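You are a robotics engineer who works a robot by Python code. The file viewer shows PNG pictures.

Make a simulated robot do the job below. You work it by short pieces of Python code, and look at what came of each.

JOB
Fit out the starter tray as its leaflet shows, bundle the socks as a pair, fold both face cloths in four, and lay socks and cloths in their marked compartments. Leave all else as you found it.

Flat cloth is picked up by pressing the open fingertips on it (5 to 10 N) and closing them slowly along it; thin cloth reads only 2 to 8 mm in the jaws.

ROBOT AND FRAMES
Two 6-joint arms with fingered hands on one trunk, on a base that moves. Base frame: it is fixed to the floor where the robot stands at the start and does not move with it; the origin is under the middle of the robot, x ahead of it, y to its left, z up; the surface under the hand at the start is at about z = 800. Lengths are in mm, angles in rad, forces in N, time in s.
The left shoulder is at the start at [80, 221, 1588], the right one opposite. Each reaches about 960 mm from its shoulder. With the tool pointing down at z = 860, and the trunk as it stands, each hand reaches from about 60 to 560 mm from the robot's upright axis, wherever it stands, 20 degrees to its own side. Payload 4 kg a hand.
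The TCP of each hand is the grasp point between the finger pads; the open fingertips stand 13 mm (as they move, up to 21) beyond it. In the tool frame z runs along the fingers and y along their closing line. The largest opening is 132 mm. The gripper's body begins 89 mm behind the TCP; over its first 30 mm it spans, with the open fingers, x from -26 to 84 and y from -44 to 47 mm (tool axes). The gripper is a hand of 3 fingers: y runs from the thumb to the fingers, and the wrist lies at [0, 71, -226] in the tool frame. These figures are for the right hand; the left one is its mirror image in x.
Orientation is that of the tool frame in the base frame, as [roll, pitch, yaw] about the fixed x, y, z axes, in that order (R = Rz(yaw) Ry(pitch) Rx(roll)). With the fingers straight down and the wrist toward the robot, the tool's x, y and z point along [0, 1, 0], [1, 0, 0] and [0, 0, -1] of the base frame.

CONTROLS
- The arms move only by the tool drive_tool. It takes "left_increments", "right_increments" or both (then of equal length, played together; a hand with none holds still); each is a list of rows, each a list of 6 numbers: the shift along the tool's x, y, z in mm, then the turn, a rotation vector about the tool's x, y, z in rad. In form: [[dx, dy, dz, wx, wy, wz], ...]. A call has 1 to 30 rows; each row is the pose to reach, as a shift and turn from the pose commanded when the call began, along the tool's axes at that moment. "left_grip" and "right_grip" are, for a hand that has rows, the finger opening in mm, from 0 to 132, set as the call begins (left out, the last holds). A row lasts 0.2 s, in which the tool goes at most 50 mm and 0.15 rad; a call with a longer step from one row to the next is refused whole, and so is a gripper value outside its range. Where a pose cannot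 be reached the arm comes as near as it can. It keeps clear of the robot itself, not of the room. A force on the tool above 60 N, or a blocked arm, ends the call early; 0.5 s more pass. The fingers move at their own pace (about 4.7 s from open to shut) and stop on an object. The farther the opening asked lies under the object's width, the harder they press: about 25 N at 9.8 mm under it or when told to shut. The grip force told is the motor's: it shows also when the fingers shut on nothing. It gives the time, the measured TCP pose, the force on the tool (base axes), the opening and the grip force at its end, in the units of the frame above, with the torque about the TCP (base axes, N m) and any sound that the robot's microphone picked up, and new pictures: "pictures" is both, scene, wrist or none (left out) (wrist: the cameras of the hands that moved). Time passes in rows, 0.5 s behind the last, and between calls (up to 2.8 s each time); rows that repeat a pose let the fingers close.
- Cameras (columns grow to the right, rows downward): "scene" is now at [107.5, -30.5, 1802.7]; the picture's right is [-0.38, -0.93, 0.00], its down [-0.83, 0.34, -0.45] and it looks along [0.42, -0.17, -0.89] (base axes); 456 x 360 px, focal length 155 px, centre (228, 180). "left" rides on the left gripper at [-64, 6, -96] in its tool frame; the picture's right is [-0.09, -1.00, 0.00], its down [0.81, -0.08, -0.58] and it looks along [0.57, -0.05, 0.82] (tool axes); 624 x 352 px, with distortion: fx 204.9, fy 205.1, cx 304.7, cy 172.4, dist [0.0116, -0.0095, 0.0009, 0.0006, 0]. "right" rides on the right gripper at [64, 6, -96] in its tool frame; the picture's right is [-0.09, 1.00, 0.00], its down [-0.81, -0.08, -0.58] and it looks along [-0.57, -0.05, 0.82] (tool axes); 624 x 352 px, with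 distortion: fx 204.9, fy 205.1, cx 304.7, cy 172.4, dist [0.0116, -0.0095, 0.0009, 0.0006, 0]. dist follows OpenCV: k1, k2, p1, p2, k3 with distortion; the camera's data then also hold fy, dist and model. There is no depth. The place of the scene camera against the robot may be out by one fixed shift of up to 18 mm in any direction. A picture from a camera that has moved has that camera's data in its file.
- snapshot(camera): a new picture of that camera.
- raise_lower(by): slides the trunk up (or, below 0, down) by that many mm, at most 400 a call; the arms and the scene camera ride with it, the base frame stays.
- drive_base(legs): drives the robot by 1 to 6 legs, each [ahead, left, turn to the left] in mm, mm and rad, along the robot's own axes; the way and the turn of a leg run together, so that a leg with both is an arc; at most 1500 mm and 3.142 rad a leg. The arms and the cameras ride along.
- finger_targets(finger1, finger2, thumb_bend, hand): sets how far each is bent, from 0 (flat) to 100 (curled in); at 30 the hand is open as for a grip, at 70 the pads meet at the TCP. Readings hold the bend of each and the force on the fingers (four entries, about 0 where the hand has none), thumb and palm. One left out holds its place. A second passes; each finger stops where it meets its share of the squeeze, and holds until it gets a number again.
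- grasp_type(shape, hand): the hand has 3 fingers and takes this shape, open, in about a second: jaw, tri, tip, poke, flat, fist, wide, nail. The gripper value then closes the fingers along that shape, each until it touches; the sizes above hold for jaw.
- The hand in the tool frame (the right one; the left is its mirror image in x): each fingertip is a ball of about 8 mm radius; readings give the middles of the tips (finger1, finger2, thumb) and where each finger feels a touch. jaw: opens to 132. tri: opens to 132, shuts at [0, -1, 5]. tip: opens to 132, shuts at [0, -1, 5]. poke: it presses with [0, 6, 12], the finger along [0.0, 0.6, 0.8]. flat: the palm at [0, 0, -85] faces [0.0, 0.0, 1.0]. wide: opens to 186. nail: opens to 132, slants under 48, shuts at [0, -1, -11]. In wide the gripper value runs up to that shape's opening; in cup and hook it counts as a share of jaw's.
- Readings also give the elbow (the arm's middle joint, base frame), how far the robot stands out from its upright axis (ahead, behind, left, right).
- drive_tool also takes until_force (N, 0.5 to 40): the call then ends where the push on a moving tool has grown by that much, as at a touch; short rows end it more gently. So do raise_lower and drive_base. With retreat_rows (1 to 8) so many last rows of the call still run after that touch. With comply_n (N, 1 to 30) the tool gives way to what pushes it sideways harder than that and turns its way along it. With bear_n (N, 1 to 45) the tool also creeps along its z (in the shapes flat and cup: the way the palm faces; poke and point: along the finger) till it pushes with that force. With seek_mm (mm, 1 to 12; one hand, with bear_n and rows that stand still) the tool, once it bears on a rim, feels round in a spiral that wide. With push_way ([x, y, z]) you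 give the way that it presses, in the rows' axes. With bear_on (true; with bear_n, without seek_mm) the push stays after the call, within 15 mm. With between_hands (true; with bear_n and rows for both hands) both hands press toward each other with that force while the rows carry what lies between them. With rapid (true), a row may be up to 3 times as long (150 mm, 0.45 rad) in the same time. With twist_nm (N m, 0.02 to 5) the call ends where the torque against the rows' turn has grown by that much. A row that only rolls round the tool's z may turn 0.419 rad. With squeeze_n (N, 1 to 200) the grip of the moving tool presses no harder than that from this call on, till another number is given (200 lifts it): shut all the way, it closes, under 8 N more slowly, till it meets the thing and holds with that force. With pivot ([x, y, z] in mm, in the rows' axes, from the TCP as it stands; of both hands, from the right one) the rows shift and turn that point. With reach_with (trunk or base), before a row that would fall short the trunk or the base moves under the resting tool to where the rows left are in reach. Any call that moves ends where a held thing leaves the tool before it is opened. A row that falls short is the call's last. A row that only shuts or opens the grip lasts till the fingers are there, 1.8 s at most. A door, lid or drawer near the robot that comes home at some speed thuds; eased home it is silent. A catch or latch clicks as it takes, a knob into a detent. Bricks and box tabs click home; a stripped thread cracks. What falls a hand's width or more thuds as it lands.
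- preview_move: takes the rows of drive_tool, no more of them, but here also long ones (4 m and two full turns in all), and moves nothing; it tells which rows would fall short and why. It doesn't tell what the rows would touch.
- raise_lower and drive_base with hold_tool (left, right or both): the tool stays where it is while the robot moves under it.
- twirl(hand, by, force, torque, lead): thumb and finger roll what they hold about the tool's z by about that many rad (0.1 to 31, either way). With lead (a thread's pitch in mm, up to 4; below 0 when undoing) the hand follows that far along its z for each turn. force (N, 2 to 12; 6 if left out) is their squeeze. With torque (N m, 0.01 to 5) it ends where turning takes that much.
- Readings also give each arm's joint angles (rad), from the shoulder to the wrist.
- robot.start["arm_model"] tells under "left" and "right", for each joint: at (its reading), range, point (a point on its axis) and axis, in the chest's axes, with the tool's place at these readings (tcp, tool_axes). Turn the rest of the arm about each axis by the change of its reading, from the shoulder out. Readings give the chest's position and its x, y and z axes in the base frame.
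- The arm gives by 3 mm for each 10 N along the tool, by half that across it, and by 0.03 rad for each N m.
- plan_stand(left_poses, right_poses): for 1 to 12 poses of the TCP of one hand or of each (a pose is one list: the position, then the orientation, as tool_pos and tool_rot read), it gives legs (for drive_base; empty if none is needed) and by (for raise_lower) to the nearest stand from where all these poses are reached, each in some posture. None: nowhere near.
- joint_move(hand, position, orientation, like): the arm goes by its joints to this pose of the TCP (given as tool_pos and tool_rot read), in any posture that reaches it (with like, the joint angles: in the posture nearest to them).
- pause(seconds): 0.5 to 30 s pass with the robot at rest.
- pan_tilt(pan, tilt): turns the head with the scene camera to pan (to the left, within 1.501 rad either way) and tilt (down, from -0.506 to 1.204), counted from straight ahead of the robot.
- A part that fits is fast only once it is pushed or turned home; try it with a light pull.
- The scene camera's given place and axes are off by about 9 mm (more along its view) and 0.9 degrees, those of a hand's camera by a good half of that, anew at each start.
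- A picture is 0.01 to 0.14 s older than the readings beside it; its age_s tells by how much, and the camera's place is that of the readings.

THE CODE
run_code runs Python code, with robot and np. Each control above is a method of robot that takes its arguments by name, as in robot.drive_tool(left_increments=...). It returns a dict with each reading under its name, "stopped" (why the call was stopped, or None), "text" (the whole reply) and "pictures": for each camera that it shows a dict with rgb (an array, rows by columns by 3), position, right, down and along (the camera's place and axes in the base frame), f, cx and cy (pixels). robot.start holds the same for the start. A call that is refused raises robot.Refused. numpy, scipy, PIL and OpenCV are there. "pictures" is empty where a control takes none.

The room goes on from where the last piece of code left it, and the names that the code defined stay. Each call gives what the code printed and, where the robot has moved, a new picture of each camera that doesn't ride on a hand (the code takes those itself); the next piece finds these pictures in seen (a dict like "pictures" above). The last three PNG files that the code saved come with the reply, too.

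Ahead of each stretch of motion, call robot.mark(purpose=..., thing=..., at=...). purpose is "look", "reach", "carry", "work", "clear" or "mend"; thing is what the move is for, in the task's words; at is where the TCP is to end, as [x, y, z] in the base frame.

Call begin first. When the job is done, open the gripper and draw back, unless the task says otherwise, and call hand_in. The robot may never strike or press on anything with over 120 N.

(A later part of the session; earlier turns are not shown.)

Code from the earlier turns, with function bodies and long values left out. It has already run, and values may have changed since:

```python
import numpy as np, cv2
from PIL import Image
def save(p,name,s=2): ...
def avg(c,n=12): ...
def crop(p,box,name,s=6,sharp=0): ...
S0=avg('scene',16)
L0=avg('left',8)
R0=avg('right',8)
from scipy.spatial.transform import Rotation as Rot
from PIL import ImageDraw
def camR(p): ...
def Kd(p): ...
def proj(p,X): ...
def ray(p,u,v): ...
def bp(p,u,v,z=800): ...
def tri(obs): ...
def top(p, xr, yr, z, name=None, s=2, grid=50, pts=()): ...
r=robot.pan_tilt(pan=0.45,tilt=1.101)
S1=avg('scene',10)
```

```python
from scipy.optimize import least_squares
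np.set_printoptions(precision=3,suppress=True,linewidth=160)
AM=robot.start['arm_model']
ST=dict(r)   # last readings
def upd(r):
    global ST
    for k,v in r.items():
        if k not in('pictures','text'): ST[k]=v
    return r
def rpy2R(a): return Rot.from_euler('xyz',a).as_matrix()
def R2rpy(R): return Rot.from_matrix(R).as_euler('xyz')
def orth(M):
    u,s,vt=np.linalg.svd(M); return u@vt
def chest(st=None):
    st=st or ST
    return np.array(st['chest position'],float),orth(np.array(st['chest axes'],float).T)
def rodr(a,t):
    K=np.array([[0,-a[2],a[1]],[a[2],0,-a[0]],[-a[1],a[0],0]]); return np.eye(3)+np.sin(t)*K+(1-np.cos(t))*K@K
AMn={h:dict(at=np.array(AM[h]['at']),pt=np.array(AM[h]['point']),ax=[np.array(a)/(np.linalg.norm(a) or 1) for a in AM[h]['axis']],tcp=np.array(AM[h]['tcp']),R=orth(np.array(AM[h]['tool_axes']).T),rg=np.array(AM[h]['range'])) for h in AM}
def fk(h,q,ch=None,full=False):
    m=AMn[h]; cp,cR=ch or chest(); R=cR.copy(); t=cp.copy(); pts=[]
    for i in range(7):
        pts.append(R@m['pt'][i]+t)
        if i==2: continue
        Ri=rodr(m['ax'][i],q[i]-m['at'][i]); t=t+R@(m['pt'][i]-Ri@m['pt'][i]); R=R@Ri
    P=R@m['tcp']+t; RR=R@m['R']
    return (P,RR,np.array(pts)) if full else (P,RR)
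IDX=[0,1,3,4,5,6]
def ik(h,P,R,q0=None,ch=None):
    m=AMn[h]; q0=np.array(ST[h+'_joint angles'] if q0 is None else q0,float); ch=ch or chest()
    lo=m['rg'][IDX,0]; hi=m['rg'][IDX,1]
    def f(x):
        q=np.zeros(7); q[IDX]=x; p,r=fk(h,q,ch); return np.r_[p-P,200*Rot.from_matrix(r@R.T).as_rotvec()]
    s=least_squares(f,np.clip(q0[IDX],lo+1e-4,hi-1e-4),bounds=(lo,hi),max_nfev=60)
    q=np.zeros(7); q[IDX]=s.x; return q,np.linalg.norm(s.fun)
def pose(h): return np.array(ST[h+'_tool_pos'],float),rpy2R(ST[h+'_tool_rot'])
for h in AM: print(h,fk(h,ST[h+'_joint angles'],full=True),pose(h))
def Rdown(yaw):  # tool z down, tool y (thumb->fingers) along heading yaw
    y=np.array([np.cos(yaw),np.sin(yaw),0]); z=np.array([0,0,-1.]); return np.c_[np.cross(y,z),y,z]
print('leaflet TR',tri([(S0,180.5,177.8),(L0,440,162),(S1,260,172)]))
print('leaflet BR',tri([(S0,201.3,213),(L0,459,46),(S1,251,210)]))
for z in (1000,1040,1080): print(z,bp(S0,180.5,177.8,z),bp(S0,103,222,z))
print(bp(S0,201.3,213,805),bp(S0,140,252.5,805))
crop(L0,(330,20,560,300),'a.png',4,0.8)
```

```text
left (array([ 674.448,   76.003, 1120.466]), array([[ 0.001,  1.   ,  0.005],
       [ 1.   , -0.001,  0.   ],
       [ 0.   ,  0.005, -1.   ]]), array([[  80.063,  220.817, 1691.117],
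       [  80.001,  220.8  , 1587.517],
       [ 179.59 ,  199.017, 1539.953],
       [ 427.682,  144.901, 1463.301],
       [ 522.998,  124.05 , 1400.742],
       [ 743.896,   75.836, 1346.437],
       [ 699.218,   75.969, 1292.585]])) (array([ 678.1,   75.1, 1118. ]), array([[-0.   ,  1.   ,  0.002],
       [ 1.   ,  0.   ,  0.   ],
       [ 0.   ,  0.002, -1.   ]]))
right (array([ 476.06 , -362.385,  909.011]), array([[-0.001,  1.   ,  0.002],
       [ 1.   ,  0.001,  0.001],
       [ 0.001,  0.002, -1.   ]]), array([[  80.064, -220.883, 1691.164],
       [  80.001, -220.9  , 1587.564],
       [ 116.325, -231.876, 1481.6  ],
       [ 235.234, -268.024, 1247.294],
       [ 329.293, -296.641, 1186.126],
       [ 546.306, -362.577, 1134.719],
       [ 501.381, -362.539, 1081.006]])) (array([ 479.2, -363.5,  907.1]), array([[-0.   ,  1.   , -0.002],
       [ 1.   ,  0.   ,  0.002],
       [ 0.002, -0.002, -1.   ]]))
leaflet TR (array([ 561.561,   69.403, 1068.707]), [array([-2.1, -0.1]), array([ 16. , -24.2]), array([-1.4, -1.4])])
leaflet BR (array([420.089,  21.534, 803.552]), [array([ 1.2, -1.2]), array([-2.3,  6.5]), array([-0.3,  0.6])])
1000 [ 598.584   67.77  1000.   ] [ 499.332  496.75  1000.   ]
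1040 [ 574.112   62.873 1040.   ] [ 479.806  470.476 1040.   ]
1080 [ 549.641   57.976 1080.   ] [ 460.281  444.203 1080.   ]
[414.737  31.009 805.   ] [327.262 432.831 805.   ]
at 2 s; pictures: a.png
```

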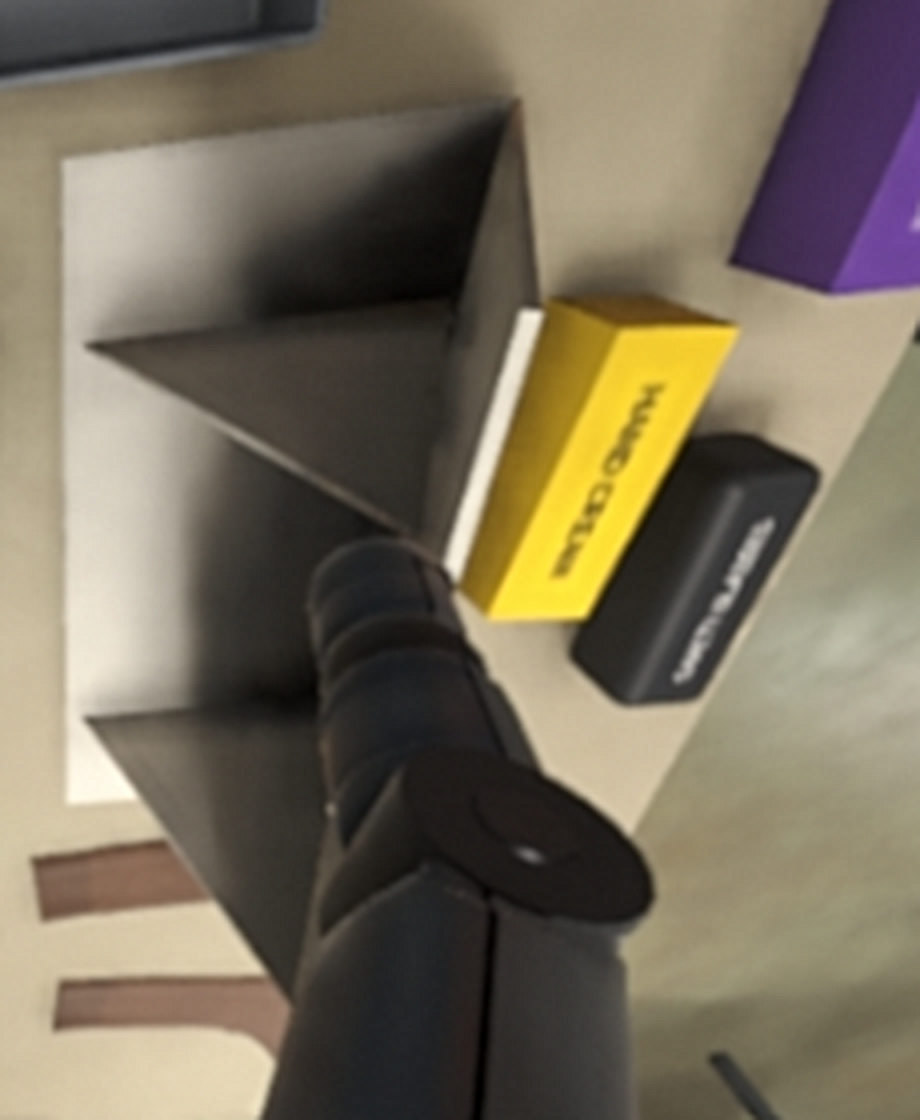

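```python
TR,e=tri([(S0,180.5,177.8),(L0,463,97.5),(S1,260,172)]); print(TR,e)
TL=bp(S0,103,222,TR[2]); print(TL)
BR=np.array([418,24,804.]); BL=np.array([329,433,804.])
TH=0.215; eu=np.array([np.cos(TH),np.sin(TH),0]); ev=np.array([-np.sin(TH),np.cos(TH),0]); ez=np.array([0,0,1.])
def T(X): X=np.array(X,float); return np.array([X@eu,X@ev,X[2]])
def B(u,v,z=800): return u*eu+v*ev+z*ez
for n,X in dict(TR=TR,TL=TL,BR=BR,BL=BL).items(): print(n,T(X))
for n,(u,v) in dict(yellow=(541/3,705/3),purple=(636/3,694/3),black=(526/3,768/3),red=(703/3,634/3)).items():
    print(n,bp(S0,u,v,850),T(bp(S0,u,v,850)))
print('yellow top corners',tri([(S0,95+965/10,160+645/10),(L0,330+612/4,20+322/4)]),tri([(S0,95+715/10,160+770/10),(L0,330+490/4,20+617/4)]))
print('purple',tri([(S0,150+392/8,120+918/8),(L0,330+832/4,20+290/4)]))
print('tray corner',tri([(S0,150+180/8,120+297/8),(L0,168.5,64)]),tri([(S0,150+378/8,120+603/8),(L0,409,28)]))
```

```text
[ 562.958   54.471 1056.868] [array([ 1.2, -0.3]), array([-8., 16.]), array([0.9, 0.5])]
[ 471.573  459.397 1056.868]
TR [ 561.618  -66.889 1056.868]
TL [ 558.726  348.211 1056.868]
BR [413.496 -65.732 804.   ]
BL [413.805 352.839 804.   ]
yellow [323.126 181.118 850.   ] [354.327 108.009 850.   ]
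purple [272.799   3.285 850.   ] [267.219 -54.992 850.   ]
black [225.973 234.11  850.   ] [270.717 180.51  850.   ]
red [ 333.172 -165.769  850.   ] [ 290.134 -233.034  850.   ]
yellow top corners (array([358.127,  96.435, 840.113]), [array([ 1.5, -0.4]), array([-2.6,  5.1])]) (array([340.065, 250.209, 849.536]), [array([ 1.5, -0.1]), array([-1.8,  3.3])])
purple (array([282.596,  71.148, 852.269]), [array([ 1.4, -0.5]), array([-3. ,  5.1])])
tray corner (array([949.688, 101.608, 762.112]), [array([1.1, 0. ]), array([-0.4,  4.4])]) (array([528.45 ,   7.297, 838.176]), [array([ 1.5, -0.7]), array([-1.9,  8.3])])
at 2 s; pictures: none, as the robot has not moved
```

```python
for z in (845,860):
    print(z,'tray rim S0',[T(bp(S0,150+a/8,120+b/8,z)).round() for a,b in [(180,297),(535,108),(755,360),(378,597)]])
    print('  L0',[T(bp(L0,a,b,z)).round() for a,b in [(168.5,64),(409,28)]],'R0',T(bp(R0,495,127,z)).round())
    print('  div',[(T(bp(L0,130+a/4,b/4,z)).round(),T(bp(L0,130+c/4,d/4,z)).round()) for a,b,c,d in [(775,330,684,926),(679,352,626,911),(585,340,566,906),(490,329,506,902)]])
    print('  slots',[T(bp(L0,130+a/4,b/4,z)).round() for a,b in [(752,472),(733,595),(717,696)]])
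print('rack',[T(bp(L0,130+a/4,b/4,810)).round() for a,b in [(470,398),(792,432),(720,836),(486,815)]])
print('div bottom ends',[T(bp(L0,130+a/4,b/4,810)).round() for a,b in [(773,317),(681,337),(592,326),(507,314)]])
print('table', [T(bp(S1,a/3,b/3,800)).round() for a,b in [(345,374),(450,680),(920,795)]],T(bp(R0,200,205,800)),T(bp(R0,420,143,800)))
# leaflet as point cloud
LEAF=np.array([B(414+(560-414)*a,v,804+(1062-804)*a) for a in np.linspace(0,1,14) for v in np.linspace(-68,353,24)])
def segd(a,b,X):
    d=b-a; t=np.clip((X-a)@d/(d@d+1e-9),0,1); return np.linalg.norm(X-(a+t[:,None]*d),axis=1).min()
def caps(h,q,ch=None,op=132):
    P,R,p=fk(h,q,ch,True); sx=1 if h=='right' else -1
    f=(p[5]-p[4])/np.linalg.norm(p[5]-p[4])
    W=lambda v:P+R@np.array(v,float)
    return [(p[1],p[3],58),(p[3],p[4],58),(p[4],p[4]+60*f,52),(p[4],p[5],33),(p[5],p[5],55),(p[5],p[6],42),(p[6],W([0,0,-120]),45),(W([64*sx,6,-100]),W([70*sx,6,-115]),24),(W([0,op/2+10,0]),W([0,45,-70]),22),(W([0,-op/2-10,0]),W([0,-45,-70]),14)]
def clear(h,q,ch=None,op=132,X=None):
    X=LEAF if X is None else X
    return np.array([segd(a,b,X)-r for a,b,r in caps(h,q,ch,op)])
def chest_at(u,v,phi,z):
    a=TH+phi; R=Rot.from_euler('z',a).as_matrix(); return B(u,v,z)+R@np.array([5.5,0,0]),R
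def ikm(h,P,R,ch,seeds=None):
    s=1 if h=='right' else -1
    out=[]
    for q0 in seeds or [[0,0.7,0,0.7,0,-1.2,a] for a in (-2.5,-1,1,2.5)]:
        q,e=ik(h,P,R,q0,ch)
        if e<0.5: return q
    return None
import time; t0=time.time()
for phi,v0 in [(0,0),(0,-150),(0.4,0),(0.4,-150),(0.8,0),(0.8,-150),(0.8,100)]:
  for z in (1587,1500,1420):
    ch=chest_at(0,v0,phi,z); row=[]
    for name,P,yaw in [('bF',B(690,130,850),0),('bN',B(690,130,850),np.pi),('w1',B(735,130,850),np.pi),('w3',B(825,110,850),np.pi),('tF',B(705,-295,840),TH),('tN',B(705,-295,840),TH+np.pi),('twL',B(705,-400,840),TH+np.pi/2),('twR',B(705,-400,840),TH-np.pi/2)]:
        q=ikm('right',P,Rdown(yaw),ch)
        row.append(name+(':--' if q is None else ':%d'%clear('right',q,ch,20).min()))
    print(phi,v0,z,row)
print(time.time()-t0)
```

```text
845 tray rim S0 [array([886., -93., 845.]), array([ 895., -491.,  845.]), array([ 528., -493.,  845.]), array([521., -98., 845.])]
  L0 [array([ 895., -115.,  845.]), array([ 519., -116.,  845.])] R0 [ 538. -505.  845.]
  div [(array([649., -57., 845.]), array([738., 319., 845.])), (array([690., -53., 845.]), array([775., 299., 845.])), (array([729., -63., 845.]), array([814., 289., 845.])), (array([768., -72., 845.]), array([854., 280., 845.]))]
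  slots [array([664.,   3., 845.]), array([679.,  66., 845.]), array([694., 128., 845.])]
860 tray rim S0 [array([874., -92., 860.]), array([ 882., -484.,  860.]), array([ 521., -486.,  860.]), array([514., -97., 860.])]
  L0 [array([ 885., -116.,  860.]), array([ 526., -117.,  860.])] R0 [ 526. -495.  860.]
  div [(array([650., -60., 860.]), array([735., 301., 860.])), (array([689., -57., 860.]), array([771., 282., 860.])), (array([727., -66., 860.]), array([809., 272., 860.])), (array([764., -75., 860.]), array([846., 264., 860.]))]
  slots [array([664.,  -2., 860.]), array([678.,  58., 860.]), array([693., 118., 860.])]
rack [array([795., -37., 810.]), array([642.,  -2., 810.]), array([707., 271., 810.]), array([862., 233., 810.])]
div bottom ends [array([647., -55., 810.]), array([690., -52., 810.]), array([730., -62., 810.]), array([768., -71., 810.])]
table [array([ 899., 1229.,  800.]), array([166., 529., 800.]), array([ 180., -430.,  800.])] [ 214.918 -539.811  800.   ] [ 499.778 -532.204  800.   ]
0 0 1587 ['bF:--', 'bN:--', 'w1:--', 'w3:--', 'tF:--', 'tN:--', 'twL:--', 'twR:--']
0 0 1500 ['bF:--', 'bN:--', 'w1:--', 'w3:--', 'tF:--', 'tN:179', 'twL:--', 'twR:--']
0 0 1420 ['bF:--', 'bN:--', 'w1:--', 'w3:--', 'tF:--', 'tN:170', 'twL:--', 'twR:--']
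0 -150 1587 ['bF:--', 'bN:--', 'w1:--', 'w3:--', 'tF:--', 'tN:--', 'twL:--', 'twR:--']
0 -150 1500 ['bF:--', 'bN:--', 'w1:--', 'w3:--', 'tF:--', 'tN:183', 'twL:--', 'twR:--']
0 -150 1420 ['bF:--', 'bN:--', 'w1:--', 'w3:--', 'tF:--', 'tN:183', 'twL:227', 'twR:--']
0.4 0 1587 ['bF:--', 'bN:--', 'w1:--', 'w3:--', 'tF:--', 'tN:172', 'twL:--', 'twR:--']
0.4 0 1500 ['bF:--', 'bN:1', 'w1:--', 'w3:--', 'tF:--', 'tN:154', 'twL:174', 'twR:--']
0.4 0 1420 ['bF:--', 'bN:-18', 'w1:-6', 'w3:--', 'tF:--', 'tN:146', 'twL:152', 'twR:247']
0.4 -150 1587 ['bF:--', 'bN:--', 'w1:--', 'w3:--', 'tF:--', 'tN:183', 'twL:--', 'twR:--']
0.4 -150 1500 ['bF:--', 'bN:--', 'w1:--', 'w3:--', 'tF:--', 'tN:--', 'twL:213', 'twR:305']
0.4 -150 1420 ['bF:--', 'bN:--', 'w1:--', 'w3:--', 'tF:--', 'tN:--', 'twL:208', 'twR:291']
0.8 0 1587 ['bF:--', 'bN:7', 'w1:--', 'w3:--', 'tF:--', 'tN:140', 'twL:--', 'twR:--']
0.8 0 1500 ['bF:--', 'bN:-11', 'w1:0', 'w3:--', 'tF:--', 'tN:122', 'twL:130', 'twR:--']
0.8 0 1420 ['bF:--', 'bN:-26', 'w1:-25', 'w3:-24', 'tF:--', 'tN:107', 'twL:112', 'twR:206']
0.8 -150 1587 ['bF:--', 'bN:--', 'w1:--', 'w3:--', 'tF:--', 'tN:182', 'twL:--', 'twR:--']
0.8 -150 1500 ['bF:--', 'bN:5', 'w1:--', 'w3:--', 'tF:169', 'tN:174', 'twL:182', 'twR:263']
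0.8 -150 1420 ['bF:--', 'bN:-17', 'w1:-11', 'w3:--', 'tF:--', 'tN:167', 'twL:173', 'twR:245']
0.8 100 1587 ['bF:--', 'bN:2', 'w1:26', 'w3:--', 'tF:--', 'tN:--', 'twL:--', 'twR:--']
0.8 100 1500 ['bF:19', 'bN:-13', 'w1:-7', 'w3:18', 'tF:--', 'tN:96', 'twL:--', 'twR:--']
0.8 100 1420 ['bF:--', 'bN:-24', 'w1:-29', 'w3:-40', 'tF:--', 'tN:74', 'twL:84', 'twR:--']
9.370187997817993
at 2 s; pictures: none, as the robot has not moved
```

```python
def sub1(ax,a,b):
    a=a-ax*(ax@a); b=b-ax*(ax@b); return np.arctan2(ax@np.cross(a,b),a@b)
wrap=lambda a:(a+np.pi)%(2*np.pi)-np.pi
def ika(h,P,R,ch=None,marg=0.0):
    """all analytic solutions inside the limits"""
    m=AMn[h]; cp,cR=ch or chest(); pt=m['pt']; ax=m['ax']; at=m['at']
    Pc=cR.T@(P-cp); Rc=cR.T@R; Rd=Rc@m['R'].T
    W=Pc+Rd@(pt[5]-m['tcp']); S=pt[1]; D=np.linalg.norm(W-S)
    a=pt[5]-pt[3]; b=S-pt[3]; k=ax[3]
    a=a-k*(k@a); b=b-k*(k@b); la,lb=np.linalg.norm(a),np.linalg.norm(b)
    c=(la*la+lb*lb-D*D)/(2*la*lb)
    if abs(c)>1: return []
    t0=sub1(k,a,b); out=[]
    for d4 in (wrap(t0+np.arccos(c)),wrap(t0-np.arccos(c))):
        q4=at[3]+d4
        if not m['rg'][3,0]+marg<=q4<=m['rg'][3,1]-marg: continue
        R4=rodr(k,d4); w=pt[3]+R4@(pt[5]-pt[3])-S
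        fw=pt[5]-S
        d1=sub1(ax[0],fw,W-S); R1=rodr(ax[0],d1)
        d2=sub1(ax[1],w,R1.T@(W-S)); R2=rodr(ax[1],d2)
        Rw=(R1@R2@R4).T@Rd
        t=Rw@ax[6]; a5,a6,a7=ax[4],ax[5],ax[6]
        base=sub1(a6,a7,a5); ang=np.arccos(np.clip(t@a5,-1,1))
        for d6 in (base+ang,base-ang):
            R6=rodr(a6,d6); d5=sub1(a5,R6@a7,t); R7=(rodr(a5,d5)@R6).T@Rw
            d7=sub1(a7,a6,R7@a6)
            q=wrap(at+np.array([d1,d2,0,d4,d5,d6,d7])); q[2]=0
            if np.all(q[IDX]>=m['rg'][IDX,0]+marg)&np.all(q[IDX]<=m['rg'][IDX,1]-marg): out.append(q)
    return out
q=np.array([0.3,0.6,0,0.8,0.5,-1.0,1.0])
for h in AM: print(ika(h,*fk(h,q)))
# camera in tool frame
def camtool(h,p,P,R): return R.T@(p['position']-P),R.T@camR(p)
CT={'right':camtool('right',R0,np.array(robot.start['right_tool_pos']),rpy2R(robot.start['right_tool_rot'])),'left':camtool('left',L0,np.array(robot.start['left_tool_pos']),rpy2R(robot.start['left_tool_rot']))}
print(CT)
def vcam(h,P,R):
    c,M=CT[h]; M=R@M; p={k:R0[k] for k in('f','fy','cx','cy','dist')}; p.update(position=P+R@c,right=M[:,0],down=M[:,1],along=M[:,2]); return p
mask=np.zeros((352,624),np.uint8)
cv2.fillPoly(mask,[np.array([[150,152],[190,152],[188,352],[65,352],[78,235]]),np.array([[422,104],[460,104],[555,185],[582,352],[408,352]])],1)
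LP=np.array([B(414+(560-414)*a,v,804+(1062-804)*a) for a in np.linspace(0.05,0.88,6) for v in np.linspace(-58,343,9)])
rng=np.random.default_rng(0); res=[]
nrm=-0.87*eu+0.49*ez
for i in range(6000):
    C=B(rng.uniform(200,400),rng.uniform(0,260),rng.uniform(960,1220))
    al=B(485,143,930)+rng.normal(0,70,3)-C; al/=np.linalg.norm(al)
    x=np.cross(al,rng.normal(size=3)); x/=np.linalg.norm(x); M=np.c_[x,np.cross(al,x),al]
    R=M@CT['right'][1].T; P=C-R@CT['right'][0]
    uv=proj(vcam('right',P,R),LP)
    if not np.all((uv[:,0]>0)&(uv[:,0]<623)&(uv[:,1]>0)&(uv[:,1]<351)): continue
    if mask[uv[:,1].astype(int),uv[:,0].astype(int)].sum()>2: continue
    g=uv.reshape(6,9,2); resn=min(np.linalg.norm(np.diff(g,axis=0),axis=2).min()/49,np.linalg.norm(np.diff(g,axis=1),axis=2).min()/50)
    for q in ika('right',P,R,marg=0.05):
        if q[5]<0: res.append((resn,P,R,q,clear('right',q).min()))
res.sort(key=lambda a:-a[0])
for a in res[:12]: print(round(a[0],2),a[1].round(),R2rpy(a[2]),a[3],round(a[4]))
```

```text
[array([ 0.3  ,  0.6  ,  0.   ,  0.8  , -2.642,  1.   , -2.142]), array([ 0.3,  0.6,  0. ,  0.8,  0.5, -1. ,  1. ])]
[array([ 0.3  ,  0.6  ,  0.   ,  0.8  , -2.642,  1.   , -2.141]), array([ 0.3,  0.6,  0. ,  0.8,  0.5, -1. ,  1. ])]
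{'right': (array([ 64.191,   6.36 , -96.182]), array([[-0.093, -0.815, -0.572],
       [ 0.996, -0.077, -0.052],
       [-0.001, -0.575,  0.818]])), 'left': (array([-64.401,   5.841, -96.591]), array([[-0.092,  0.814,  0.574],
       [-0.996, -0.076, -0.052],
       [ 0.001, -0.576,  0.817]]))}
0.73 [303. 229. 990.] [ 2.087 -0.029  2.433] [-1.211 -0.086  0.     1.628 -0.1   -1.198  0.374] 133
0.65 [ 320.  255. 1040.] [ 2.073 -0.391  2.256] [-1.124 -0.064  0.     1.706  0.186 -1.141  0.479] 127
0.6 [ 311.  255. 1022.] [ 1.787 -0.38   2.131] [-1.333 -0.088  0.     1.535 -0.32  -0.755  1.058] 129
0.59 [ 278.  155. 1039.] [-2.001 -0.606 -1.703] [-1.646  0.235  0.     0.937 -1.754 -1.703 -1.813] 187
0.58 [ 279.  187. 1067.] [-2.    -0.4   -1.927] [-1.604  0.48   0.     0.657 -1.686 -1.927 -1.606] 199
0.58 [ 307.  270. 1038.] [ 2.066 -0.371  2.131] [-1.243 -0.028  0.     1.663  0.032 -1.114  0.748] 137
0.58 [ 277.  196. 1035.] [-1.981 -0.338 -1.766] [-1.638  0.452  0.     0.579 -1.726 -1.847 -1.427] 180
0.57 [ 271.  177. 1093.] [ 1.693 -0.774  2.154] [-1.353 -0.399  0.     1.893 -0.231 -0.488  1.233] 220
0.56 [ 290.  111. 1093.] [ 1.773 -0.593  2.228] [-1.07  -0.544  0.     2.052  0.248 -0.669  0.498] 216
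0.56 [284. 248. 996.] [ 2.167 -0.02   2.265] [-1.324  0.008  0.     1.582 -0.149 -1.355  0.647] 143
0.55 [ 263.  196. 1056.] [-2.035 -0.611 -1.654] [-1.676  0.32   0.     0.887 -1.732 -1.687 -1.846] 200
0.55 [ 325.  165. 1044.] [ 2.417 -0.199  2.597] [-0.882 -0.041  0.     1.85   0.207 -1.806 -0.093] 134
at 2 s; pictures: none, as the robot has not moved
```

```python
def Rplate(yaw,tilt):  # closing axis along heading yaw, leaned by tilt about it
    return Rdown(yaw)@rodr(np.array([0,1.,0]),tilt)
DIV=[(B(650,-60),B(735,301)),(B(689,-57),B(771,282)),(B(727,-66),B(809,272)),(B(764,-75),B(846,264))]
dang=np.arctan2(*(DIV[0][1]-DIV[0][0])[[1,0]])-np.pi/2; print(dang,[(a.round(),b.round()) for a,b in DIV])
def best_pick(h,i,st,zs=(1587,1530,1470,1410,1350,1290),offs=(-50,-90),tilts=(-0.7,-0.5,-0.25,0,0.25,0.5,0.7)):
    a,b=DIV[i]; d=(b-a)/np.linalg.norm(b-a); out=[]
    for z in zs:
        ch=chest_at(*st,z)
        for off in offs:
            P=(a+b)/2+off*d; P[2]=846
            for far in (0,1):
                for t in tilts:
                    R=Rplate(dang+(0 if far else np.pi),t)
                    for q in ika(h,P,R,ch,0.08):
                        out.append((round(clear(h,q,ch,20).min()),z,off,far,t,q.round(2)))
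    out.sort(key=lambda a:-a[0]); return out
t0=time.time()
for h,sts in (('right',[(0,v,p) for p in(0,0.4,0.8,1.2) for v in(-150,-50,50,150)]),('left',[(0,v,p) for p in(0,-0.4,-0.8,-1.2) for v in(-400,-250,-100,50)])):
    for st in sts:
        o=[best_pick(h,i,st) for i in (0,1,3)]
        print(h,st,[x[0][:5] if x else None for x in o])
print(time.time()-t0)
```

```text
-0.016245059660318084 [(array([648.,  80., 800.]), array([654., 451., 800.])), (array([685.,  91., 800.]), array([693., 440., 800.])), (array([724.,  91., 800.]), array([732., 438., 800.])), (array([762.,  90., 800.]), array([770., 438., 800.]))]
right (0, -150, 0) [(-15, 1410, -90, 0, -0.7), (15, 1410, -90, 0, -0.7), (66, 1290, -90, 0, -0.7)]
right (0, -50, 0) [(44, 1290, -90, 1, 0.7), (15, 1470, -90, 0, -0.7), (45, 1350, -90, 0, -0.7)]
right (0, 50, 0) [(19, 1350, -90, 1, 0.7), (10, 1290, -90, 0, -0.7), (25, 1410, -90, 0, -0.7)]
right (0, 150, 0) [(-1, 1530, -50, 0, 0), (5, 1470, -50, 0, 0), (9, 1410, -50, 0, -0.5)]
right (0, -150, 0.4) [(63, 1350, -90, 1, 0.7), (74, 1290, -90, 1, 0.7), (62, 1410, -90, 0, -0.7)]
right (0, -50, 0.4) [(38, 1470, -90, 1, 0.7), (40, 1410, -90, 1, 0.7), (52, 1290, -90, 1, 0.7)]
right (0, 50, 0.4) [(28, 1470, -90, 1, 0), (12, 1530, -90, 0, 0.25), (19, 1470, -50, 0, 0)]
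right (0, 150, 0.4) [(26, 1470, -50, 1, 0), (27, 1587, -50, 0, 0), (26, 1470, -50, 0, 0.25)]
right (0, -150, 0.8) [(46, 1410, -90, 1, 0.7), (54, 1470, -50, 1, 0.5), (64, 1350, -90, 1, 0.7)]
right (0, -50, 0.8) [(44, 1530, -90, 1, 0), (25, 1587, -50, 0, 0), (67, 1410, -90, 1, 0.25)]
right (0, 50, 0.8) [(38, 1530, -50, 1, 0), (26, 1587, -50, 0, 0.25), (46, 1587, -90, 0, -0.25)]
right (0, 150, 0.8) [(35, 1530, -90, 1, -0.25), (15, 1587, -50, 0, 0.25), (76, 1587, -90, 0, 0)]
right (0, -150, 1.2) [(33, 1470, -50, 1, -0.25), (44, 1530, -90, 1, 0.25), (76, 1410, -90, 1, 0)]
right (0, -50, 1.2) [(58, 1587, -90, 1, 0.25), (51, 1530, -90, 1, 0), (54, 1410, -50, 1, 0)]
right (0, 50, 1.2) [(32, 1530, -50, 1, -0.25), (66, 1530, -50, 1, 0), (81, 1410, -90, 1, -0.25)]
right (0, 150, 1.2) [(29, 1530, -50, 1, -0.25), (24, 1587, -90, 0, 0.7), (16, 1530, -50, 0, 0.5)]
left (0, -400, 0) [(21, 1350, -90, 1, 0.7), (25, 1290, -90, 1, 0.7), (30, 1410, -90, 0, -0.7)]
left (0, -250, 0) [(-2, 1530, -50, 0, 0), (2, 1530, -90, 0, -0.25), (20, 1410, -50, 0, -0.25)]
left (0, -100, 0) [(0, 1530, -50, 0, 0.25), (1, 1470, -50, 0, 0.25), (-17, 1350, -50, 0, 0.25)]
left (0, 50, 0) [(-13, 1470, -90, 0, 0), (-11, 1410, -50, 0, 0.7), (-10, 1290, -50, 0, -0.25)]
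left (0, -400, -0.4) [(39, 1470, -90, 1, 0.7), (42, 1410, -90, 1, 0.7), (54, 1290, -90, 1, 0.7)]
left (0, -250, -0.4) [(12, 1470, -90, 1, 0), (20, 1530, -50, 0, 0.25), (30, 1530, -90, 0, -0.25)]
left (0, -100, -0.4) [(27, 1470, -90, 1, -0.25), (23, 1587, -90, 0, 0.25), (2, 1470, -50, 0, 0.25)]
left (0, 50, -0.4) [(1, 1587, -50, 0, 0.25), (2, 1530, -50, 0, 0.25), (16, 1470, -50, 0, -0.25)]
left (0, -400, -0.8) [(65, 1350, -90, 1, 0.7), (74, 1350, -90, 1, 0.7), (86, 1350, -90, 1, 0.7)]
left (0, -250, -0.8) [(44, 1530, -90, 1, 0), (26, 1587, -50, 0, 0), (50, 1410, -90, 1, 0.7)]
left (0, -100, -0.8) [(39, 1530, -90, 1, -0.25), (43, 1470, -50, 1, -0.25), (57, 1587, -90, 0, 0)]
left (0, 50, -0.8) [(53, 1530, -50, 1, -0.25), (17, 1587, -50, 0, 0.5), (20, 1530, -90, 0, 0.5)]
left (0, -400, -1.2) [(94, 1290, -90, 1, 0.7), (106, 1290, -90, 1, 0.7), (126, 1290, -90, 1, 0.7)]
left (0, -250, -1.2) [(50, 1530, -90, 1, 0.7), (54, 1410, -90, 1, 0.7), (68, 1410, -90, 1, 0.7)]
left (0, -100, -1.2) [(58, 1587, -90, 1, 0.25), (58, 1530, -90, 1, 0), (48, 1587, -90, 0, 0)]
left (0, 50, -1.2) [(28, 1530, -50, 1, -0.25), (59, 1530, -50, 1, 0), (53, 1587, -90, 0, 0.25)]
6.223692178726196
at 2 s; pictures: none, as the robot has not moved
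```

```python
def margin(h,q):
    rg=AMn[h]['rg']; return np.minimum(q[IDX]-rg[IDX,0],rg[IDX,1]-q[IDX]).min()
ZS=(1587,1550,1510,1470,1430,1390,1350)
def ev_pose(P,R,st,h='right',op=20):
    o=[]
    for z in ZS:
        ch=chest_at(*st,z)
        for q in ika(h,P,R,ch,0.05):
            if q[5]<0: o.append((min(clear(h,q,ch,op).min(),70)+0*margin(h,q),z,q))
    return o
rows=[]
for u0 in (0,):
 for v0 in (-150,-100,-50,0):
  for phi in (0.7,0.85,1.0,1.15):
    for t in (0.2,0.35,0.5):
        st=(u0,v0,phi); line=[]; sc=99
        for i in range(4):
            a,b=DIV[i]; d=(b-a)/np.linalg.norm(b-a); off=-30 if i==0 else -45
            P=(a+b)/2+off*d; P[2]=846
            o=ev_pose(P,Rplate(dang,t),st)
            if i==0: o2=ev_pose(B(704,-303+off,840),Rplate(TH,t),st)
            else: o2=ev_pose(B(704+off,[-305,-367,-427][i-1],840),Rplate(TH-np.pi/2,t),st)
            bb=max(o,key=lambda a:a[0]) if o else None
            sc=min(sc,bb[0] if (bb and o2) else -99)
            line.append(((round(bb[0]),bb[1]) if bb else None,(o2[0][1],o2[-1][1]) if o2 else None))
        rows.append((sc,st,t,line))
rows.sort(key=lambda a:-a[0])
for a in rows[:12]: print(a)
```

```text
(np.float64(9.226566247839543), (0, -150, 1.0), 0.35, [((17, 1510), (1470, 1470)), ((9, 1470), (1587, 1350)), ((12, 1430), (1587, 1350)), ((42, 1390), (1587, 1390))])
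(np.float64(5.571527907797574), (0, -100, 1.0), 0.2, [((19, 1510), (1470, 1470)), ((6, 1470), (1587, 1390)), ((10, 1430), (1587, 1430)), ((37, 1390), (1550, 1430))])
(np.float64(-3.145192736989152), (0, -150, 0.85), 0.35, [((-2, 1470), (1470, 1470)), ((-3, 1430), (1587, 1350)), ((4, 1390), (1587, 1350)), ((34, 1350), (1587, 1350))])
(np.float64(-7.431401026787121), (0, -100, 0.85), 0.2, [((0, 1470), (1470, 1470)), ((34, 1470), (1587, 1350)), ((-7, 1390), (1587, 1390)), ((22, 1350), (1550, 1430))])
(-99, (0, -150, 0.7), 0.2, [((16, 1430), (1470, 1470)), ((4, 1390), (1587, 1350)), (None, (1587, 1350)), (None, (1587, 1390))])
(-99, (0, -150, 0.7), 0.35, [((-11, 1430), None), ((-4, 1390), (1587, 1350)), ((8, 1350), (1587, 1350)), (None, (1587, 1350))])
(-99, (0, -150, 0.7), 0.5, [((14, 1470), None), ((20, 1430), (1587, 1350)), ((15, 1350), (1587, 1350)), (None, (1587, 1350))])
(-99, (0, -150, 0.85), 0.2, [((22, 1470), None), ((7, 1430), (1587, 1350)), ((28, 1390), (1587, 1390)), (None, (1587, 1390))])
(-99, (0, -150, 0.85), 0.5, [((-11, 1470), None), ((27, 1470), (1587, 1350)), ((51, 1430), (1587, 1350)), ((24, 1350), (1587, 1350))])
(-99, (0, -150, 1.0), 0.2, [((44, 1510), None), ((26, 1470), (1587, 1350)), ((70, 1430), (1587, 1390)), ((12, 1350), (1587, 1430))])
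(-99, (0, -150, 1.0), 0.5, [((2, 1510), None), ((5, 1470), (1587, 1350)), ((8, 1430), (1587, 1350)), ((26, 1390), (1587, 1350))])
(-99, (0, -150, 1.15), 0.2, [((20, 1510), (1470, 1470)), ((6, 1470), (1587, 1390)), ((9, 1430), (1587, 1430)), ((34, 1390), None)])
at 2 s; pictures: none, as the robot has not moved
```

```python
from scipy.optimize import differential_evolution, minimize
def score_pose(h,P,R,ch,op=20,X=None):
    best=-9; bq=None
    for q in ika(h,P,R,ch,-0.3):
        if q[5]>0: continue
        rg=AMn[h]['rg']; mg=np.minimum(q-rg[:,0],rg[:,1]-q)
        s=min(clear(h,q,ch,op,X).min()/45,mg[5]/0.15,(q[3]-0.035)/0.2,mg[0]/0.2,mg[6]/0.15,mg[4]/0.15,mg[1]/0.1)
        if s>best: best=s; bq=q
    return best,bq
LE=np.array([B(560,v,1062) for v in np.linspace(-68,353,22)]+[B(414+146*a,v,804+258*a) for a in np.linspace(0.4,1,8) for v in(-68,353)])
def best_z(h,P,R,st,zs=np.arange(1587,1200,-15)):
    o=[(*score_pose(h,P,R,chest_at(*st,z),X=LE),z) for z in zs]
    return max(o,key=lambda a:a[0])
t0=time.time(); out=[]
for h,sts in (('right',[(0,v,p) for p in(0.3,0.6,0.9,1.2) for v in(-300,-200,-100,0)]),('left',[(0,v,p) for p in(-0.6,-0.9,-1.2) for v in(-400,-300,-200)])):
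  for st in sts:
    for t in (0.3,0.55,0.8):
        line=[]
        for i in (0,3):
            a,b=DIV[i]; d=(b-a)/np.linalg.norm(b-a); off=-90 if i==0 else -70
            P=(a+b)/2+off*d; P[2]=844
            s1=best_z(h,P,Rplate(dang,t),st)
            s2=best_z(h,B(704,-303+off,838),Rplate(TH,t),st) if i==0 else best_z(h,B(704+off,-427,838),Rplate(TH-np.pi/2,t),st)
            line+=[(round(s1[0],2),int(s1[2])),(round(s2[0],2),int(s2[2]))]
        out.append((h,st,t,[(float(a),b) for a,b in line]))
out.sort(key=lambda a:-min(x[0] for x in a[3]))
for o in out[:10]: print(o)
out.sort(key=lambda a:-min(a[3][0][0],a[3][2][0],a[3][3][0]))
print()
for o in out[:10]: print(o)
print(time.time()-t0)
```

```text
('left', (0, -400, -0.9), 0.3, [(1.1, 1497), (1.28, 1497), (0.98, 1302), (4.26, 1587)])
('left', (0, -300, -1.2), 0.3, [(1.0, 1527), (0.91, 1497), (1.22, 1362), (3.93, 1587)])
('left', (0, -200, -1.2), 0.3, [(0.78, 1557), (0.97, 1452), (1.19, 1422), (3.44, 1587)])
('right', (0, -300, 0.9), 0.3, [(0.94, 1452), (0.77, 1497), (0.7, 1227), (3.1, 1497)])
('right', (0, -300, 1.2), 0.3, [(0.93, 1512), (0.88, 1497), (1.19, 1347), (0.7, 1377)])
('left', (0, -300, -0.9), 0.3, [(0.93, 1542), (0.65, 1452), (0.74, 1377), (3.78, 1587)])
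('right', (0, -300, 0.9), 0.55, [(1.51, 1482), (0.43, 1467), (1.8, 1302), (2.83, 1377)])
('right', (0, -200, 0.9), 0.3, [(0.74, 1512), (0.42, 1467), (0.97, 1347), (1.95, 1482)])
('left', (0, -400, -1.2), 0.55, [(0.56, 1287), (0.26, 1482), (1.06, 1272), (5.08, 1542)])
('left', (0, -400, -1.2), 0.3, [(0.25, 1317), (1.33, 1527), (0.78, 1242), (4.83, 1587)])

('right', (0, -300, 0.9), 0.8, [(2.14, 1392), (-0.6, 1407), (2.14, 1317), (2.53, 1257)])
('left', (0, -400, -0.9), 0.8, [(1.84, 1422), (-0.16, 1392), (1.88, 1347), (5.2, 1572)])
('right', (0, -200, 0.6), 0.8, [(1.82, 1392), (-0.19, 1347), (1.75, 1287), (3.72, 1392)])
('left', (0, -300, -1.2), 0.8, [(1.66, 1437), (-0.0, 1392), (1.79, 1377), (4.71, 1587)])
('right', (0, -300, 0.9), 0.55, [(1.51, 1482), (0.43, 1467), (1.8, 1302), (2.83, 1377)])
('left', (0, -400, -0.9), 0.55, [(1.38, 1512), (0.18, 1452), (1.6, 1347), (4.95, 1587)])
('left', (0, -400, -0.6), 0.8, [(1.35, 1422), (-0.67, 1287), (1.47, 1332), (4.63, 1557)])
('right', (0, -100, 0.6), 0.8, [(1.2, 1497), (-0.84, 1242), (1.26, 1332), (2.58, 1407)])
('right', (0, -200, 0.6), 0.55, [(1.23, 1467), (-0.11, 1407), (1.19, 1272), (4.02, 1497)])
('right', (0, -200, 0.9), 0.8, [(1.47, 1437), (-0.58, 1347), (1.69, 1377), (1.18, 1257)])
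3.087446451187134
at 2 s; pictures: none, as the robot has not moved
```

```python
out=[]; h='right'
for st in [(u,v,p) for u in(0,40) for p in(0.9,1.0,1.1) for v in(-280,-240,-200,-160)]:
    bl=[]
    for t in (0.1,0.2,0.3,0.4):
        for off in (-90,-30):
            a,b=DIV[0]; d=(b-a)/np.linalg.norm(b-a); P=(a+b)/2+off*d; P[2]=844
            zs=np.arange(1587,1400,-10)
            s1=best_z(h,P,Rplate(dang,t),st,zs); s2=best_z(h,B(704,-303+off,838),Rplate(TH,t),st,zs)
            bl.append((round(float(min(s1[0],s2[0])),2),t,off,int(s1[2]),int(s2[2])))
    wl=[]
    for t in (0.45,0.6,0.75):
        ss=[]
        for i in (1,3):
            a,b=DIV[i]; d=(b-a)/np.linalg.norm(b-a); P=(a+b)/2-60*d; P[2]=844
            ss.append(best_z(h,P,Rplate(dang,t),st))
        ss.append(best_z(h,B(704-60,-427,838),Rplate(TH-np.pi/2,t),st))
        wl.append((round(float(min(s[0] for s in ss)),2),t,[int(s[2]) for s in ss]))
    out.append((st,max(bl),max(wl)))
for o in out: print(o)
crop(S0,(230,150,330,280),'a.png',8)
crop(S1,(280,190,380,320),'b.png',8)
```

```text
((0, -280, 0.9), (0.99, 0.2, -90, 1457, 1507), (1.66, 0.75, [1347, 1317, 1287]))
((0, -240, 0.9), (0.97, 0.2, -90, 1487, 1497), (1.41, 0.75, [1362, 1347, 1287]))
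((0, -200, 0.9), (0.82, 0.2, -90, 1507, 1487), (1.13, 0.75, [1377, 1362, 1287]))
((0, -160, 0.9), (0.99, 0.1, -90, 1517, 1487), (0.94, 0.75, [1482, 1377, 1287]))
((0, -280, 1.0), (0.83, 0.4, -90, 1507, 1487), (1.5, 0.75, [1362, 1347, 1242]))
((0, -240, 1.0), (0.93, 0.2, -90, 1507, 1497), (1.01, 0.45, [1467, 1362, 1392]))
((0, -200, 1.0), (1.02, 0.1, -90, 1517, 1497), (0.8, 0.45, [1482, 1377, 1377]))
((0, -160, 1.0), (0.93, 0.2, -90, 1547, 1467), (0.66, 0.45, [1497, 1407, 1377]))
((0, -280, 1.1), (1.06, 0.4, -90, 1517, 1487), (0.89, 0.6, [1467, 1362, 1272]))
((0, -240, 1.1), (0.86, 0.1, -90, 1507, 1507), (0.67, 0.45, [1482, 1377, 1347]))
((0, -200, 1.1), (0.92, 0.3, -90, 1547, 1467), (0.28, 0.45, [1497, 1407, 1347]))
((0, -160, 1.1), (1.1, 0.1, -90, 1547, 1477), (-0.07, 0.45, [1512, 1407, 1332]))
((40, -280, 0.9), (1.33, 0.3, -90, 1517, 1547), (1.8, 0.75, [1362, 1377, 1287]))
((40, -240, 0.9), (1.16, 0.3, -90, 1537, 1537), (1.43, 0.75, [1497, 1407, 1287]))
((40, -200, 0.9), (1.23, 0.4, -90, 1567, 1507), (1.14, 0.6, [1512, 1437, 1362]))
((40, -160, 0.9), (1.18, 0.1, -90, 1557, 1527), (1.03, 0.45, [1527, 1437, 1422]))
((40, -280, 1.0), (1.35, 0.3, -90, 1537, 1547), (1.37, 0.6, [1497, 1407, 1317]))
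((40, -240, 1.0), (1.2, 0.2, -90, 1547, 1547), (1.13, 0.45, [1512, 1422, 1392]))
((40, -200, 1.0), (1.33, 0.1, -90, 1557, 1537), (0.69, 0.45, [1527, 1452, 1392]))
((40, -160, 1.0), (1.3, 0.2, -30, 1547, 1537), (0.32, 0.45, [1542, 1467, 1377]))
((40, -280, 1.1), (1.18, 0.1, -90, 1527, 1557), (0.8, 0.45, [1497, 1422, 1347]))
((40, -240, 1.1), (1.15, 0.3, -90, 1567, 1527), (0.34, 0.45, [1527, 1437, 1347]))
((40, -200, 1.1), (1.27, 0.1, -30, 1527, 1557), (-0.06, 0.45, [1542, 1452, 1347]))
((40, -160, 1.1), (1.38, 0.1, -90, 1587, 1517), (-0.41, 0.45, [1557, 1467, 1332]))
at 2 s; pictures: a.png, b.png
```

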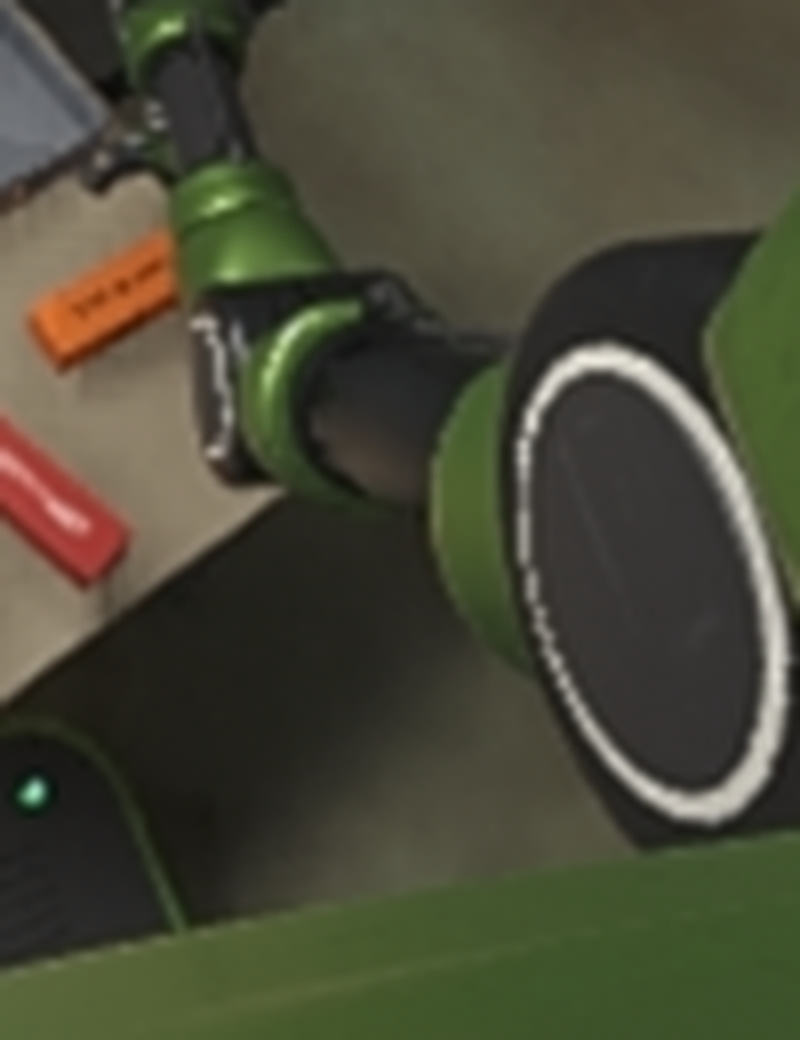

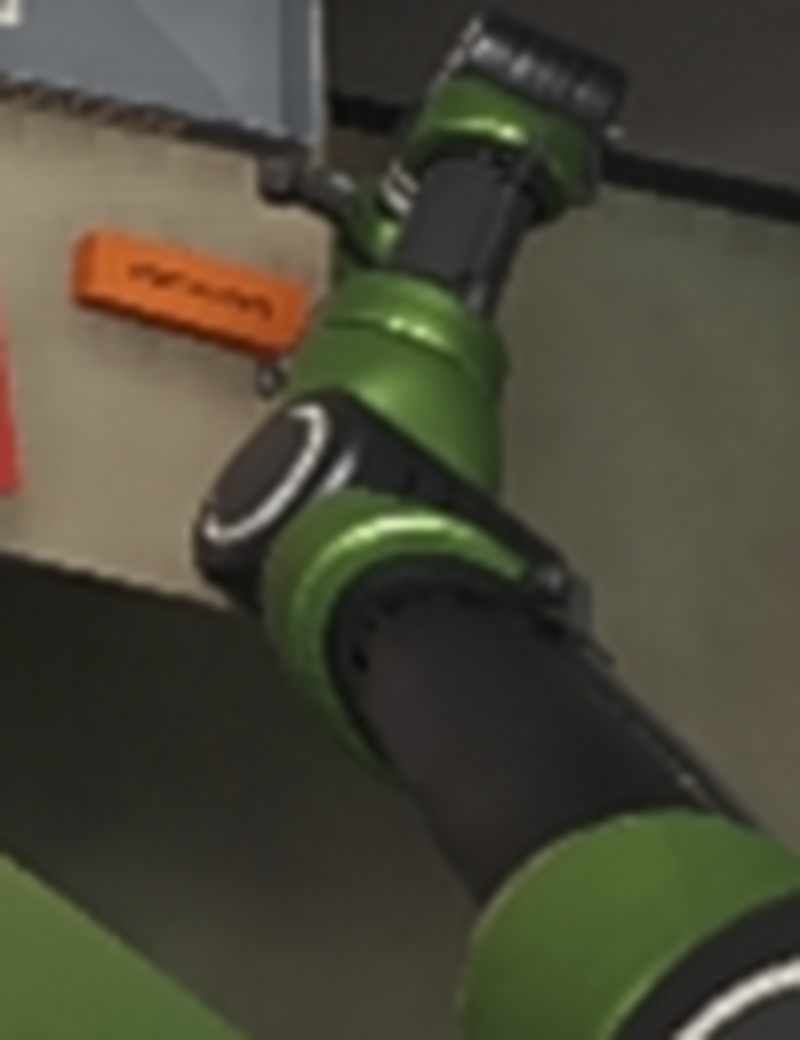

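```python
from scipy.spatial.transform import Slerp
from scipy.interpolate import PchipInterpolator
def smooth_path(P0,R0_,wps,v=35,w=0.11,ease=True):
    """wps: list of (P,R). returns list of poses, flowing through them"""
    Ps=np.array([P0]+[np.array(a[0],float) for a in wps]); Rs=[R0_]+[a[1] for a in wps]
    seg=[max(np.linalg.norm(Ps[i+1]-Ps[i])/v,Rot.from_matrix(Rs[i].T@Rs[i+1]).magnitude()/w,1e-3) for i in range(len(wps))]
    t=np.r_[0,np.cumsum(seg)]
    f=PchipInterpolator(t,Ps) if len(wps)>1 else (lambda s:Ps[0]+np.outer(np.atleast_1d(s)/t[-1],Ps[1]-Ps[0]))
    sl=Slerp(t,Rot.from_matrix(Rs))
    n=max(1,int(np.ceil(t[-1])))
    while True:
        if ease and n>=3:
            wts=np.ones(n+1); wts[0]=0.55; wts[-1]=0.45; s=np.cumsum(wts)/wts.sum()*t[-1]
        else: s=np.arange(1,n+1)/n*t[-1]
        s=np.minimum(s,t[-1]); PP=f(s); RR=sl(s).as_matrix()
        d=np.linalg.norm(np.diff(np.vstack([P0,PP]),axis=0),axis=1).max()
        if d<=48: return list(zip(PP,RR))
        n+=1
def track(h,path,ch=None,q0=None,X=None,op=132,verbose=True):
    q=np.array(ST[h+'_joint angles'] if q0 is None else q0); worst=dict(clear=999,marg=9,jump=0); qs=[]
    for k,(P,R) in enumerate(path):
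        s=ika(h,P,R,ch,-0.01)
        if not s:
            if verbose: print(h,'row',k,'unreachable',P.round())
            return None
        qn=min(s,key=lambda a:np.abs(a-q).max()); worst['jump']=max(worst['jump'],np.abs(qn-q).max()); q=qn; qs.append(q)
        worst['clear']=min(worst['clear'],clear(h,q,ch,op,X).min()); worst['marg']=min(worst['marg'],margin(h,q))
    if verbose: print(h,len(path),'rows',{k:round(float(v),2) for k,v in worst.items()},'end q',q.round(2))
    worst['q']=q; worst['qs']=qs
    return worst
maskL=np.zeros((352,624),np.uint8)
cv2.fillPoly(maskL,[np.array([[404,152],[445,152],[496,235],[492,352],[382,352]]),np.array([[140,110],[180,110],[192,352],[32,352],[56,180]])],1)
P0,Rr=pose('left'); res=[]; rng=np.random.default_rng(1)
for i in range(30000):
    C=B(rng.uniform(200,400),rng.uniform(0,280),rng.uniform(960,1200))
    al=B(485,143,930)+rng.normal(0,70,3)-C; al/=np.linalg.norm(al)
    x=np.cross(al,rng.normal(size=3)); x/=np.linalg.norm(x); M=np.c_[x,np.cross(al,x),al]
    R=M@CT['left'][1].T; P=C-R@CT['left'][0]
    ang=Rot.from_matrix(Rr.T@R).magnitude()
    if ang>2.0: continue
    uv=proj(vcam('left',P,R),LP)
    if not np.all((uv[:,0]>0)&(uv[:,0]<623)&(uv[:,1]>0)&(uv[:,1]<351)): continue
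    if maskL[uv[:,1].astype(int),uv[:,0].astype(int)].sum()>2: continue
    g=uv.reshape(6,9,2); resn=min(np.linalg.norm(np.diff(g,axis=0),axis=2).min()/49,np.linalg.norm(np.diff(g,axis=1),axis=2).min()/50)
    for q in ika('left',P,R,marg=0.05):
        if q[5]<0: res.append((resn,P,R,q,ang))
res.sort(key=lambda a:-a[0])
for a in res[:14]: print(round(a[0],2),a[1].round(),R2rpy(a[2]),a[3],round(a[4],2),fk('left',a[3],full=True)[2][5].round())
```

```text
0.67 [ 281.  187. 1010.] [1.91  0.393 1.287] [ 1.119 -0.761  0.     1.996  0.59  -1.536 -1.407] 1.26 [ 115.  292. 1141.]
0.65 [ 271.  232. 1028.] [2.039 0.151 1.154] [ 1.147 -0.723  0.     2.14   0.406 -1.565 -1.566] 1.15 [ 126.  323. 1191.]
0.63 [292. 235. 970.] [1.771 0.305 1.127] [ 1.284 -0.542  0.     1.714  0.617 -1.584 -1.745] 1.39 [ 120.  354. 1079.]
0.63 [ 276.  265. 1033.] [1.927 0.308 1.197] [ 1.325 -0.587  0.     2.024  0.485 -1.783 -1.597] 1.24 [ 118.  374. 1171.]
0.63 [ 267.  209. 1003.] [2.012 0.326 1.216] [ 1.162 -0.711  0.     2.024  0.449 -1.61  -1.495] 1.16 [ 122.  317. 1155.]
0.62 [ 270.  191. 1021.] [1.993 0.309 1.22 ] [ 1.075 -0.776  0.     2.093  0.49  -1.556 -1.422] 1.18 [ 121.  296. 1170.]
0.62 [ 316.  176. 1016.] [2.136 0.206 1.294] [ 0.319 -0.747  0.     2.152  0.354 -1.273 -0.646] 1.03 [ 179.  253. 1193.]
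0.62 [ 282.  239. 1033.] [1.675 0.548 1.253] [ 1.49  -0.599  0.     1.851  0.666 -1.885 -1.584] 1.49 [  91.  353. 1113.]
0.6 [ 270.  214. 1012.] [1.703 0.522 1.24 ] [ 1.542 -0.636  0.     1.817  0.588 -1.841 -1.704] 1.46 [  83.  330. 1098.]
0.6 [ 271.  247. 1051.] [1.967 0.365 1.248] [ 1.304 -0.649  0.     2.119  0.473 -1.83  -1.498] 1.2 [ 117.  356. 1193.]
0.6 [ 263.  202. 1022.] [2.136 0.062 1.169] [ 0.83  -0.851  0.     2.21   0.32  -1.324 -1.296] 1.07 [ 127.  272. 1203.]
0.59 [ 274.  206. 1033.] [ 2.283 -0.03   1.07 ] [ 0.449 -0.813  0.     2.295  0.115 -1.366 -0.969] 0.99 [ 162.  260. 1234.]
0.59 [ 266.  187. 1019.] [2.133 0.267 1.193] [ 0.83  -0.783  0.     2.164  0.384 -1.522 -1.213] 1.05 [ 141.  288. 1193.]
0.59 [ 273.  195. 1047.] [1.936 0.443 1.296] [ 1.214 -0.773  0.     2.119  0.548 -1.721 -1.393] 1.24 [ 112.  305. 1179.]
at 2 s; pictures: none, as the robot has not moved
```

```python
def rows_for(h,path,base=None):
    P0,R0_=base or CMD.get(h) or pose(h)
    return [list(map(float,np.r_[R0_.T@(P-P0),Rot.from_matrix(R0_.T@R).as_rotvec()])) for P,R in path]
CMD={}
def mid(Ra,Rb,s): return Ra@Rot.from_rotvec(s*Rot.from_matrix(Ra.T@Rb).as_rotvec()).as_matrix()
PL,RL=pose('left'); Rlook=rpy2R([2.136,0.206,1.294])
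pl=smooth_path(PL,RL,[([480,125,1165],mid(RL,Rlook,0.6)),([316,176,1016],Rlook)])
track('left',pl)
stF=(15,-235,0.9)
def stance_T(st):
    return B(st[0],st[1],0),Rot.from_euler('z',TH+st[2]).as_matrix()
def cur_T():
    x,y,a=ST['robot x, y, heading']; return np.array([x,y,0.]),Rot.from_euler('z',a).as_matrix()
oF,RF=stance_T(stF); o0,Rb0=cur_T()
PR,RR=pose('right')
for (u,v,z,t,fw) in [(690,-200,1000,0.2,0.25),(660,-200,1020,0.2,0.3),(660,-150,1040,0.2,0.35),(640,-200,1050,0.3,0.4)]:
    Pw=B(u,v,z); Rw=Rplate(dang+0.1,t)@rodr(np.array([1.,0,0]),-fw)
    Pn=o0+Rb0@RF.T@(Pw-oF); Rn=Rb0@RF.T@Rw
    print(Pn.round(),R2rpy(Rn),Rw[:,2])
    pr=smooth_path(PR,RR,[(PR+[0,-10,50],mid(RR,Rn,0.15)),(Pn,Rn)])
    w=track('right',pr)
    if w:
        cl=[]
        for s in np.linspace(0,1,11):
            a=TH*s+stF[2]*s; cl.append(round(clear('right',w['q'],(oF*s+[0,0,1587],Rot.from_euler('z',a).as_matrix())).min()))
        print(cl)
```

```text
left row 0 unreachable [ 659.   80. 1129.]
[ 449. -507. 1000.] [ 2.892 -0.2    0.545] [ 0.23   0.213 -0.95 ]
right row 0 unreachable [ 479. -367.  929.]
[ 431. -484. 1020.] [ 2.842 -0.2    0.545] [ 0.279  0.214 -0.936]
right row 0 unreachable [ 479. -366.  927.]
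[ 470. -453. 1040.] [ 2.792 -0.2    0.545] [ 0.326  0.215 -0.921]
right row 0 unreachable [ 479. -367.  926.]
[ 418. -468. 1050.] [ 2.742 -0.3    0.545] [ 0.365  0.304 -0.88 ]
right row 0 unreachable [ 479. -367.  926.]
at 2 s; pictures: none, as the robot has not moved
```

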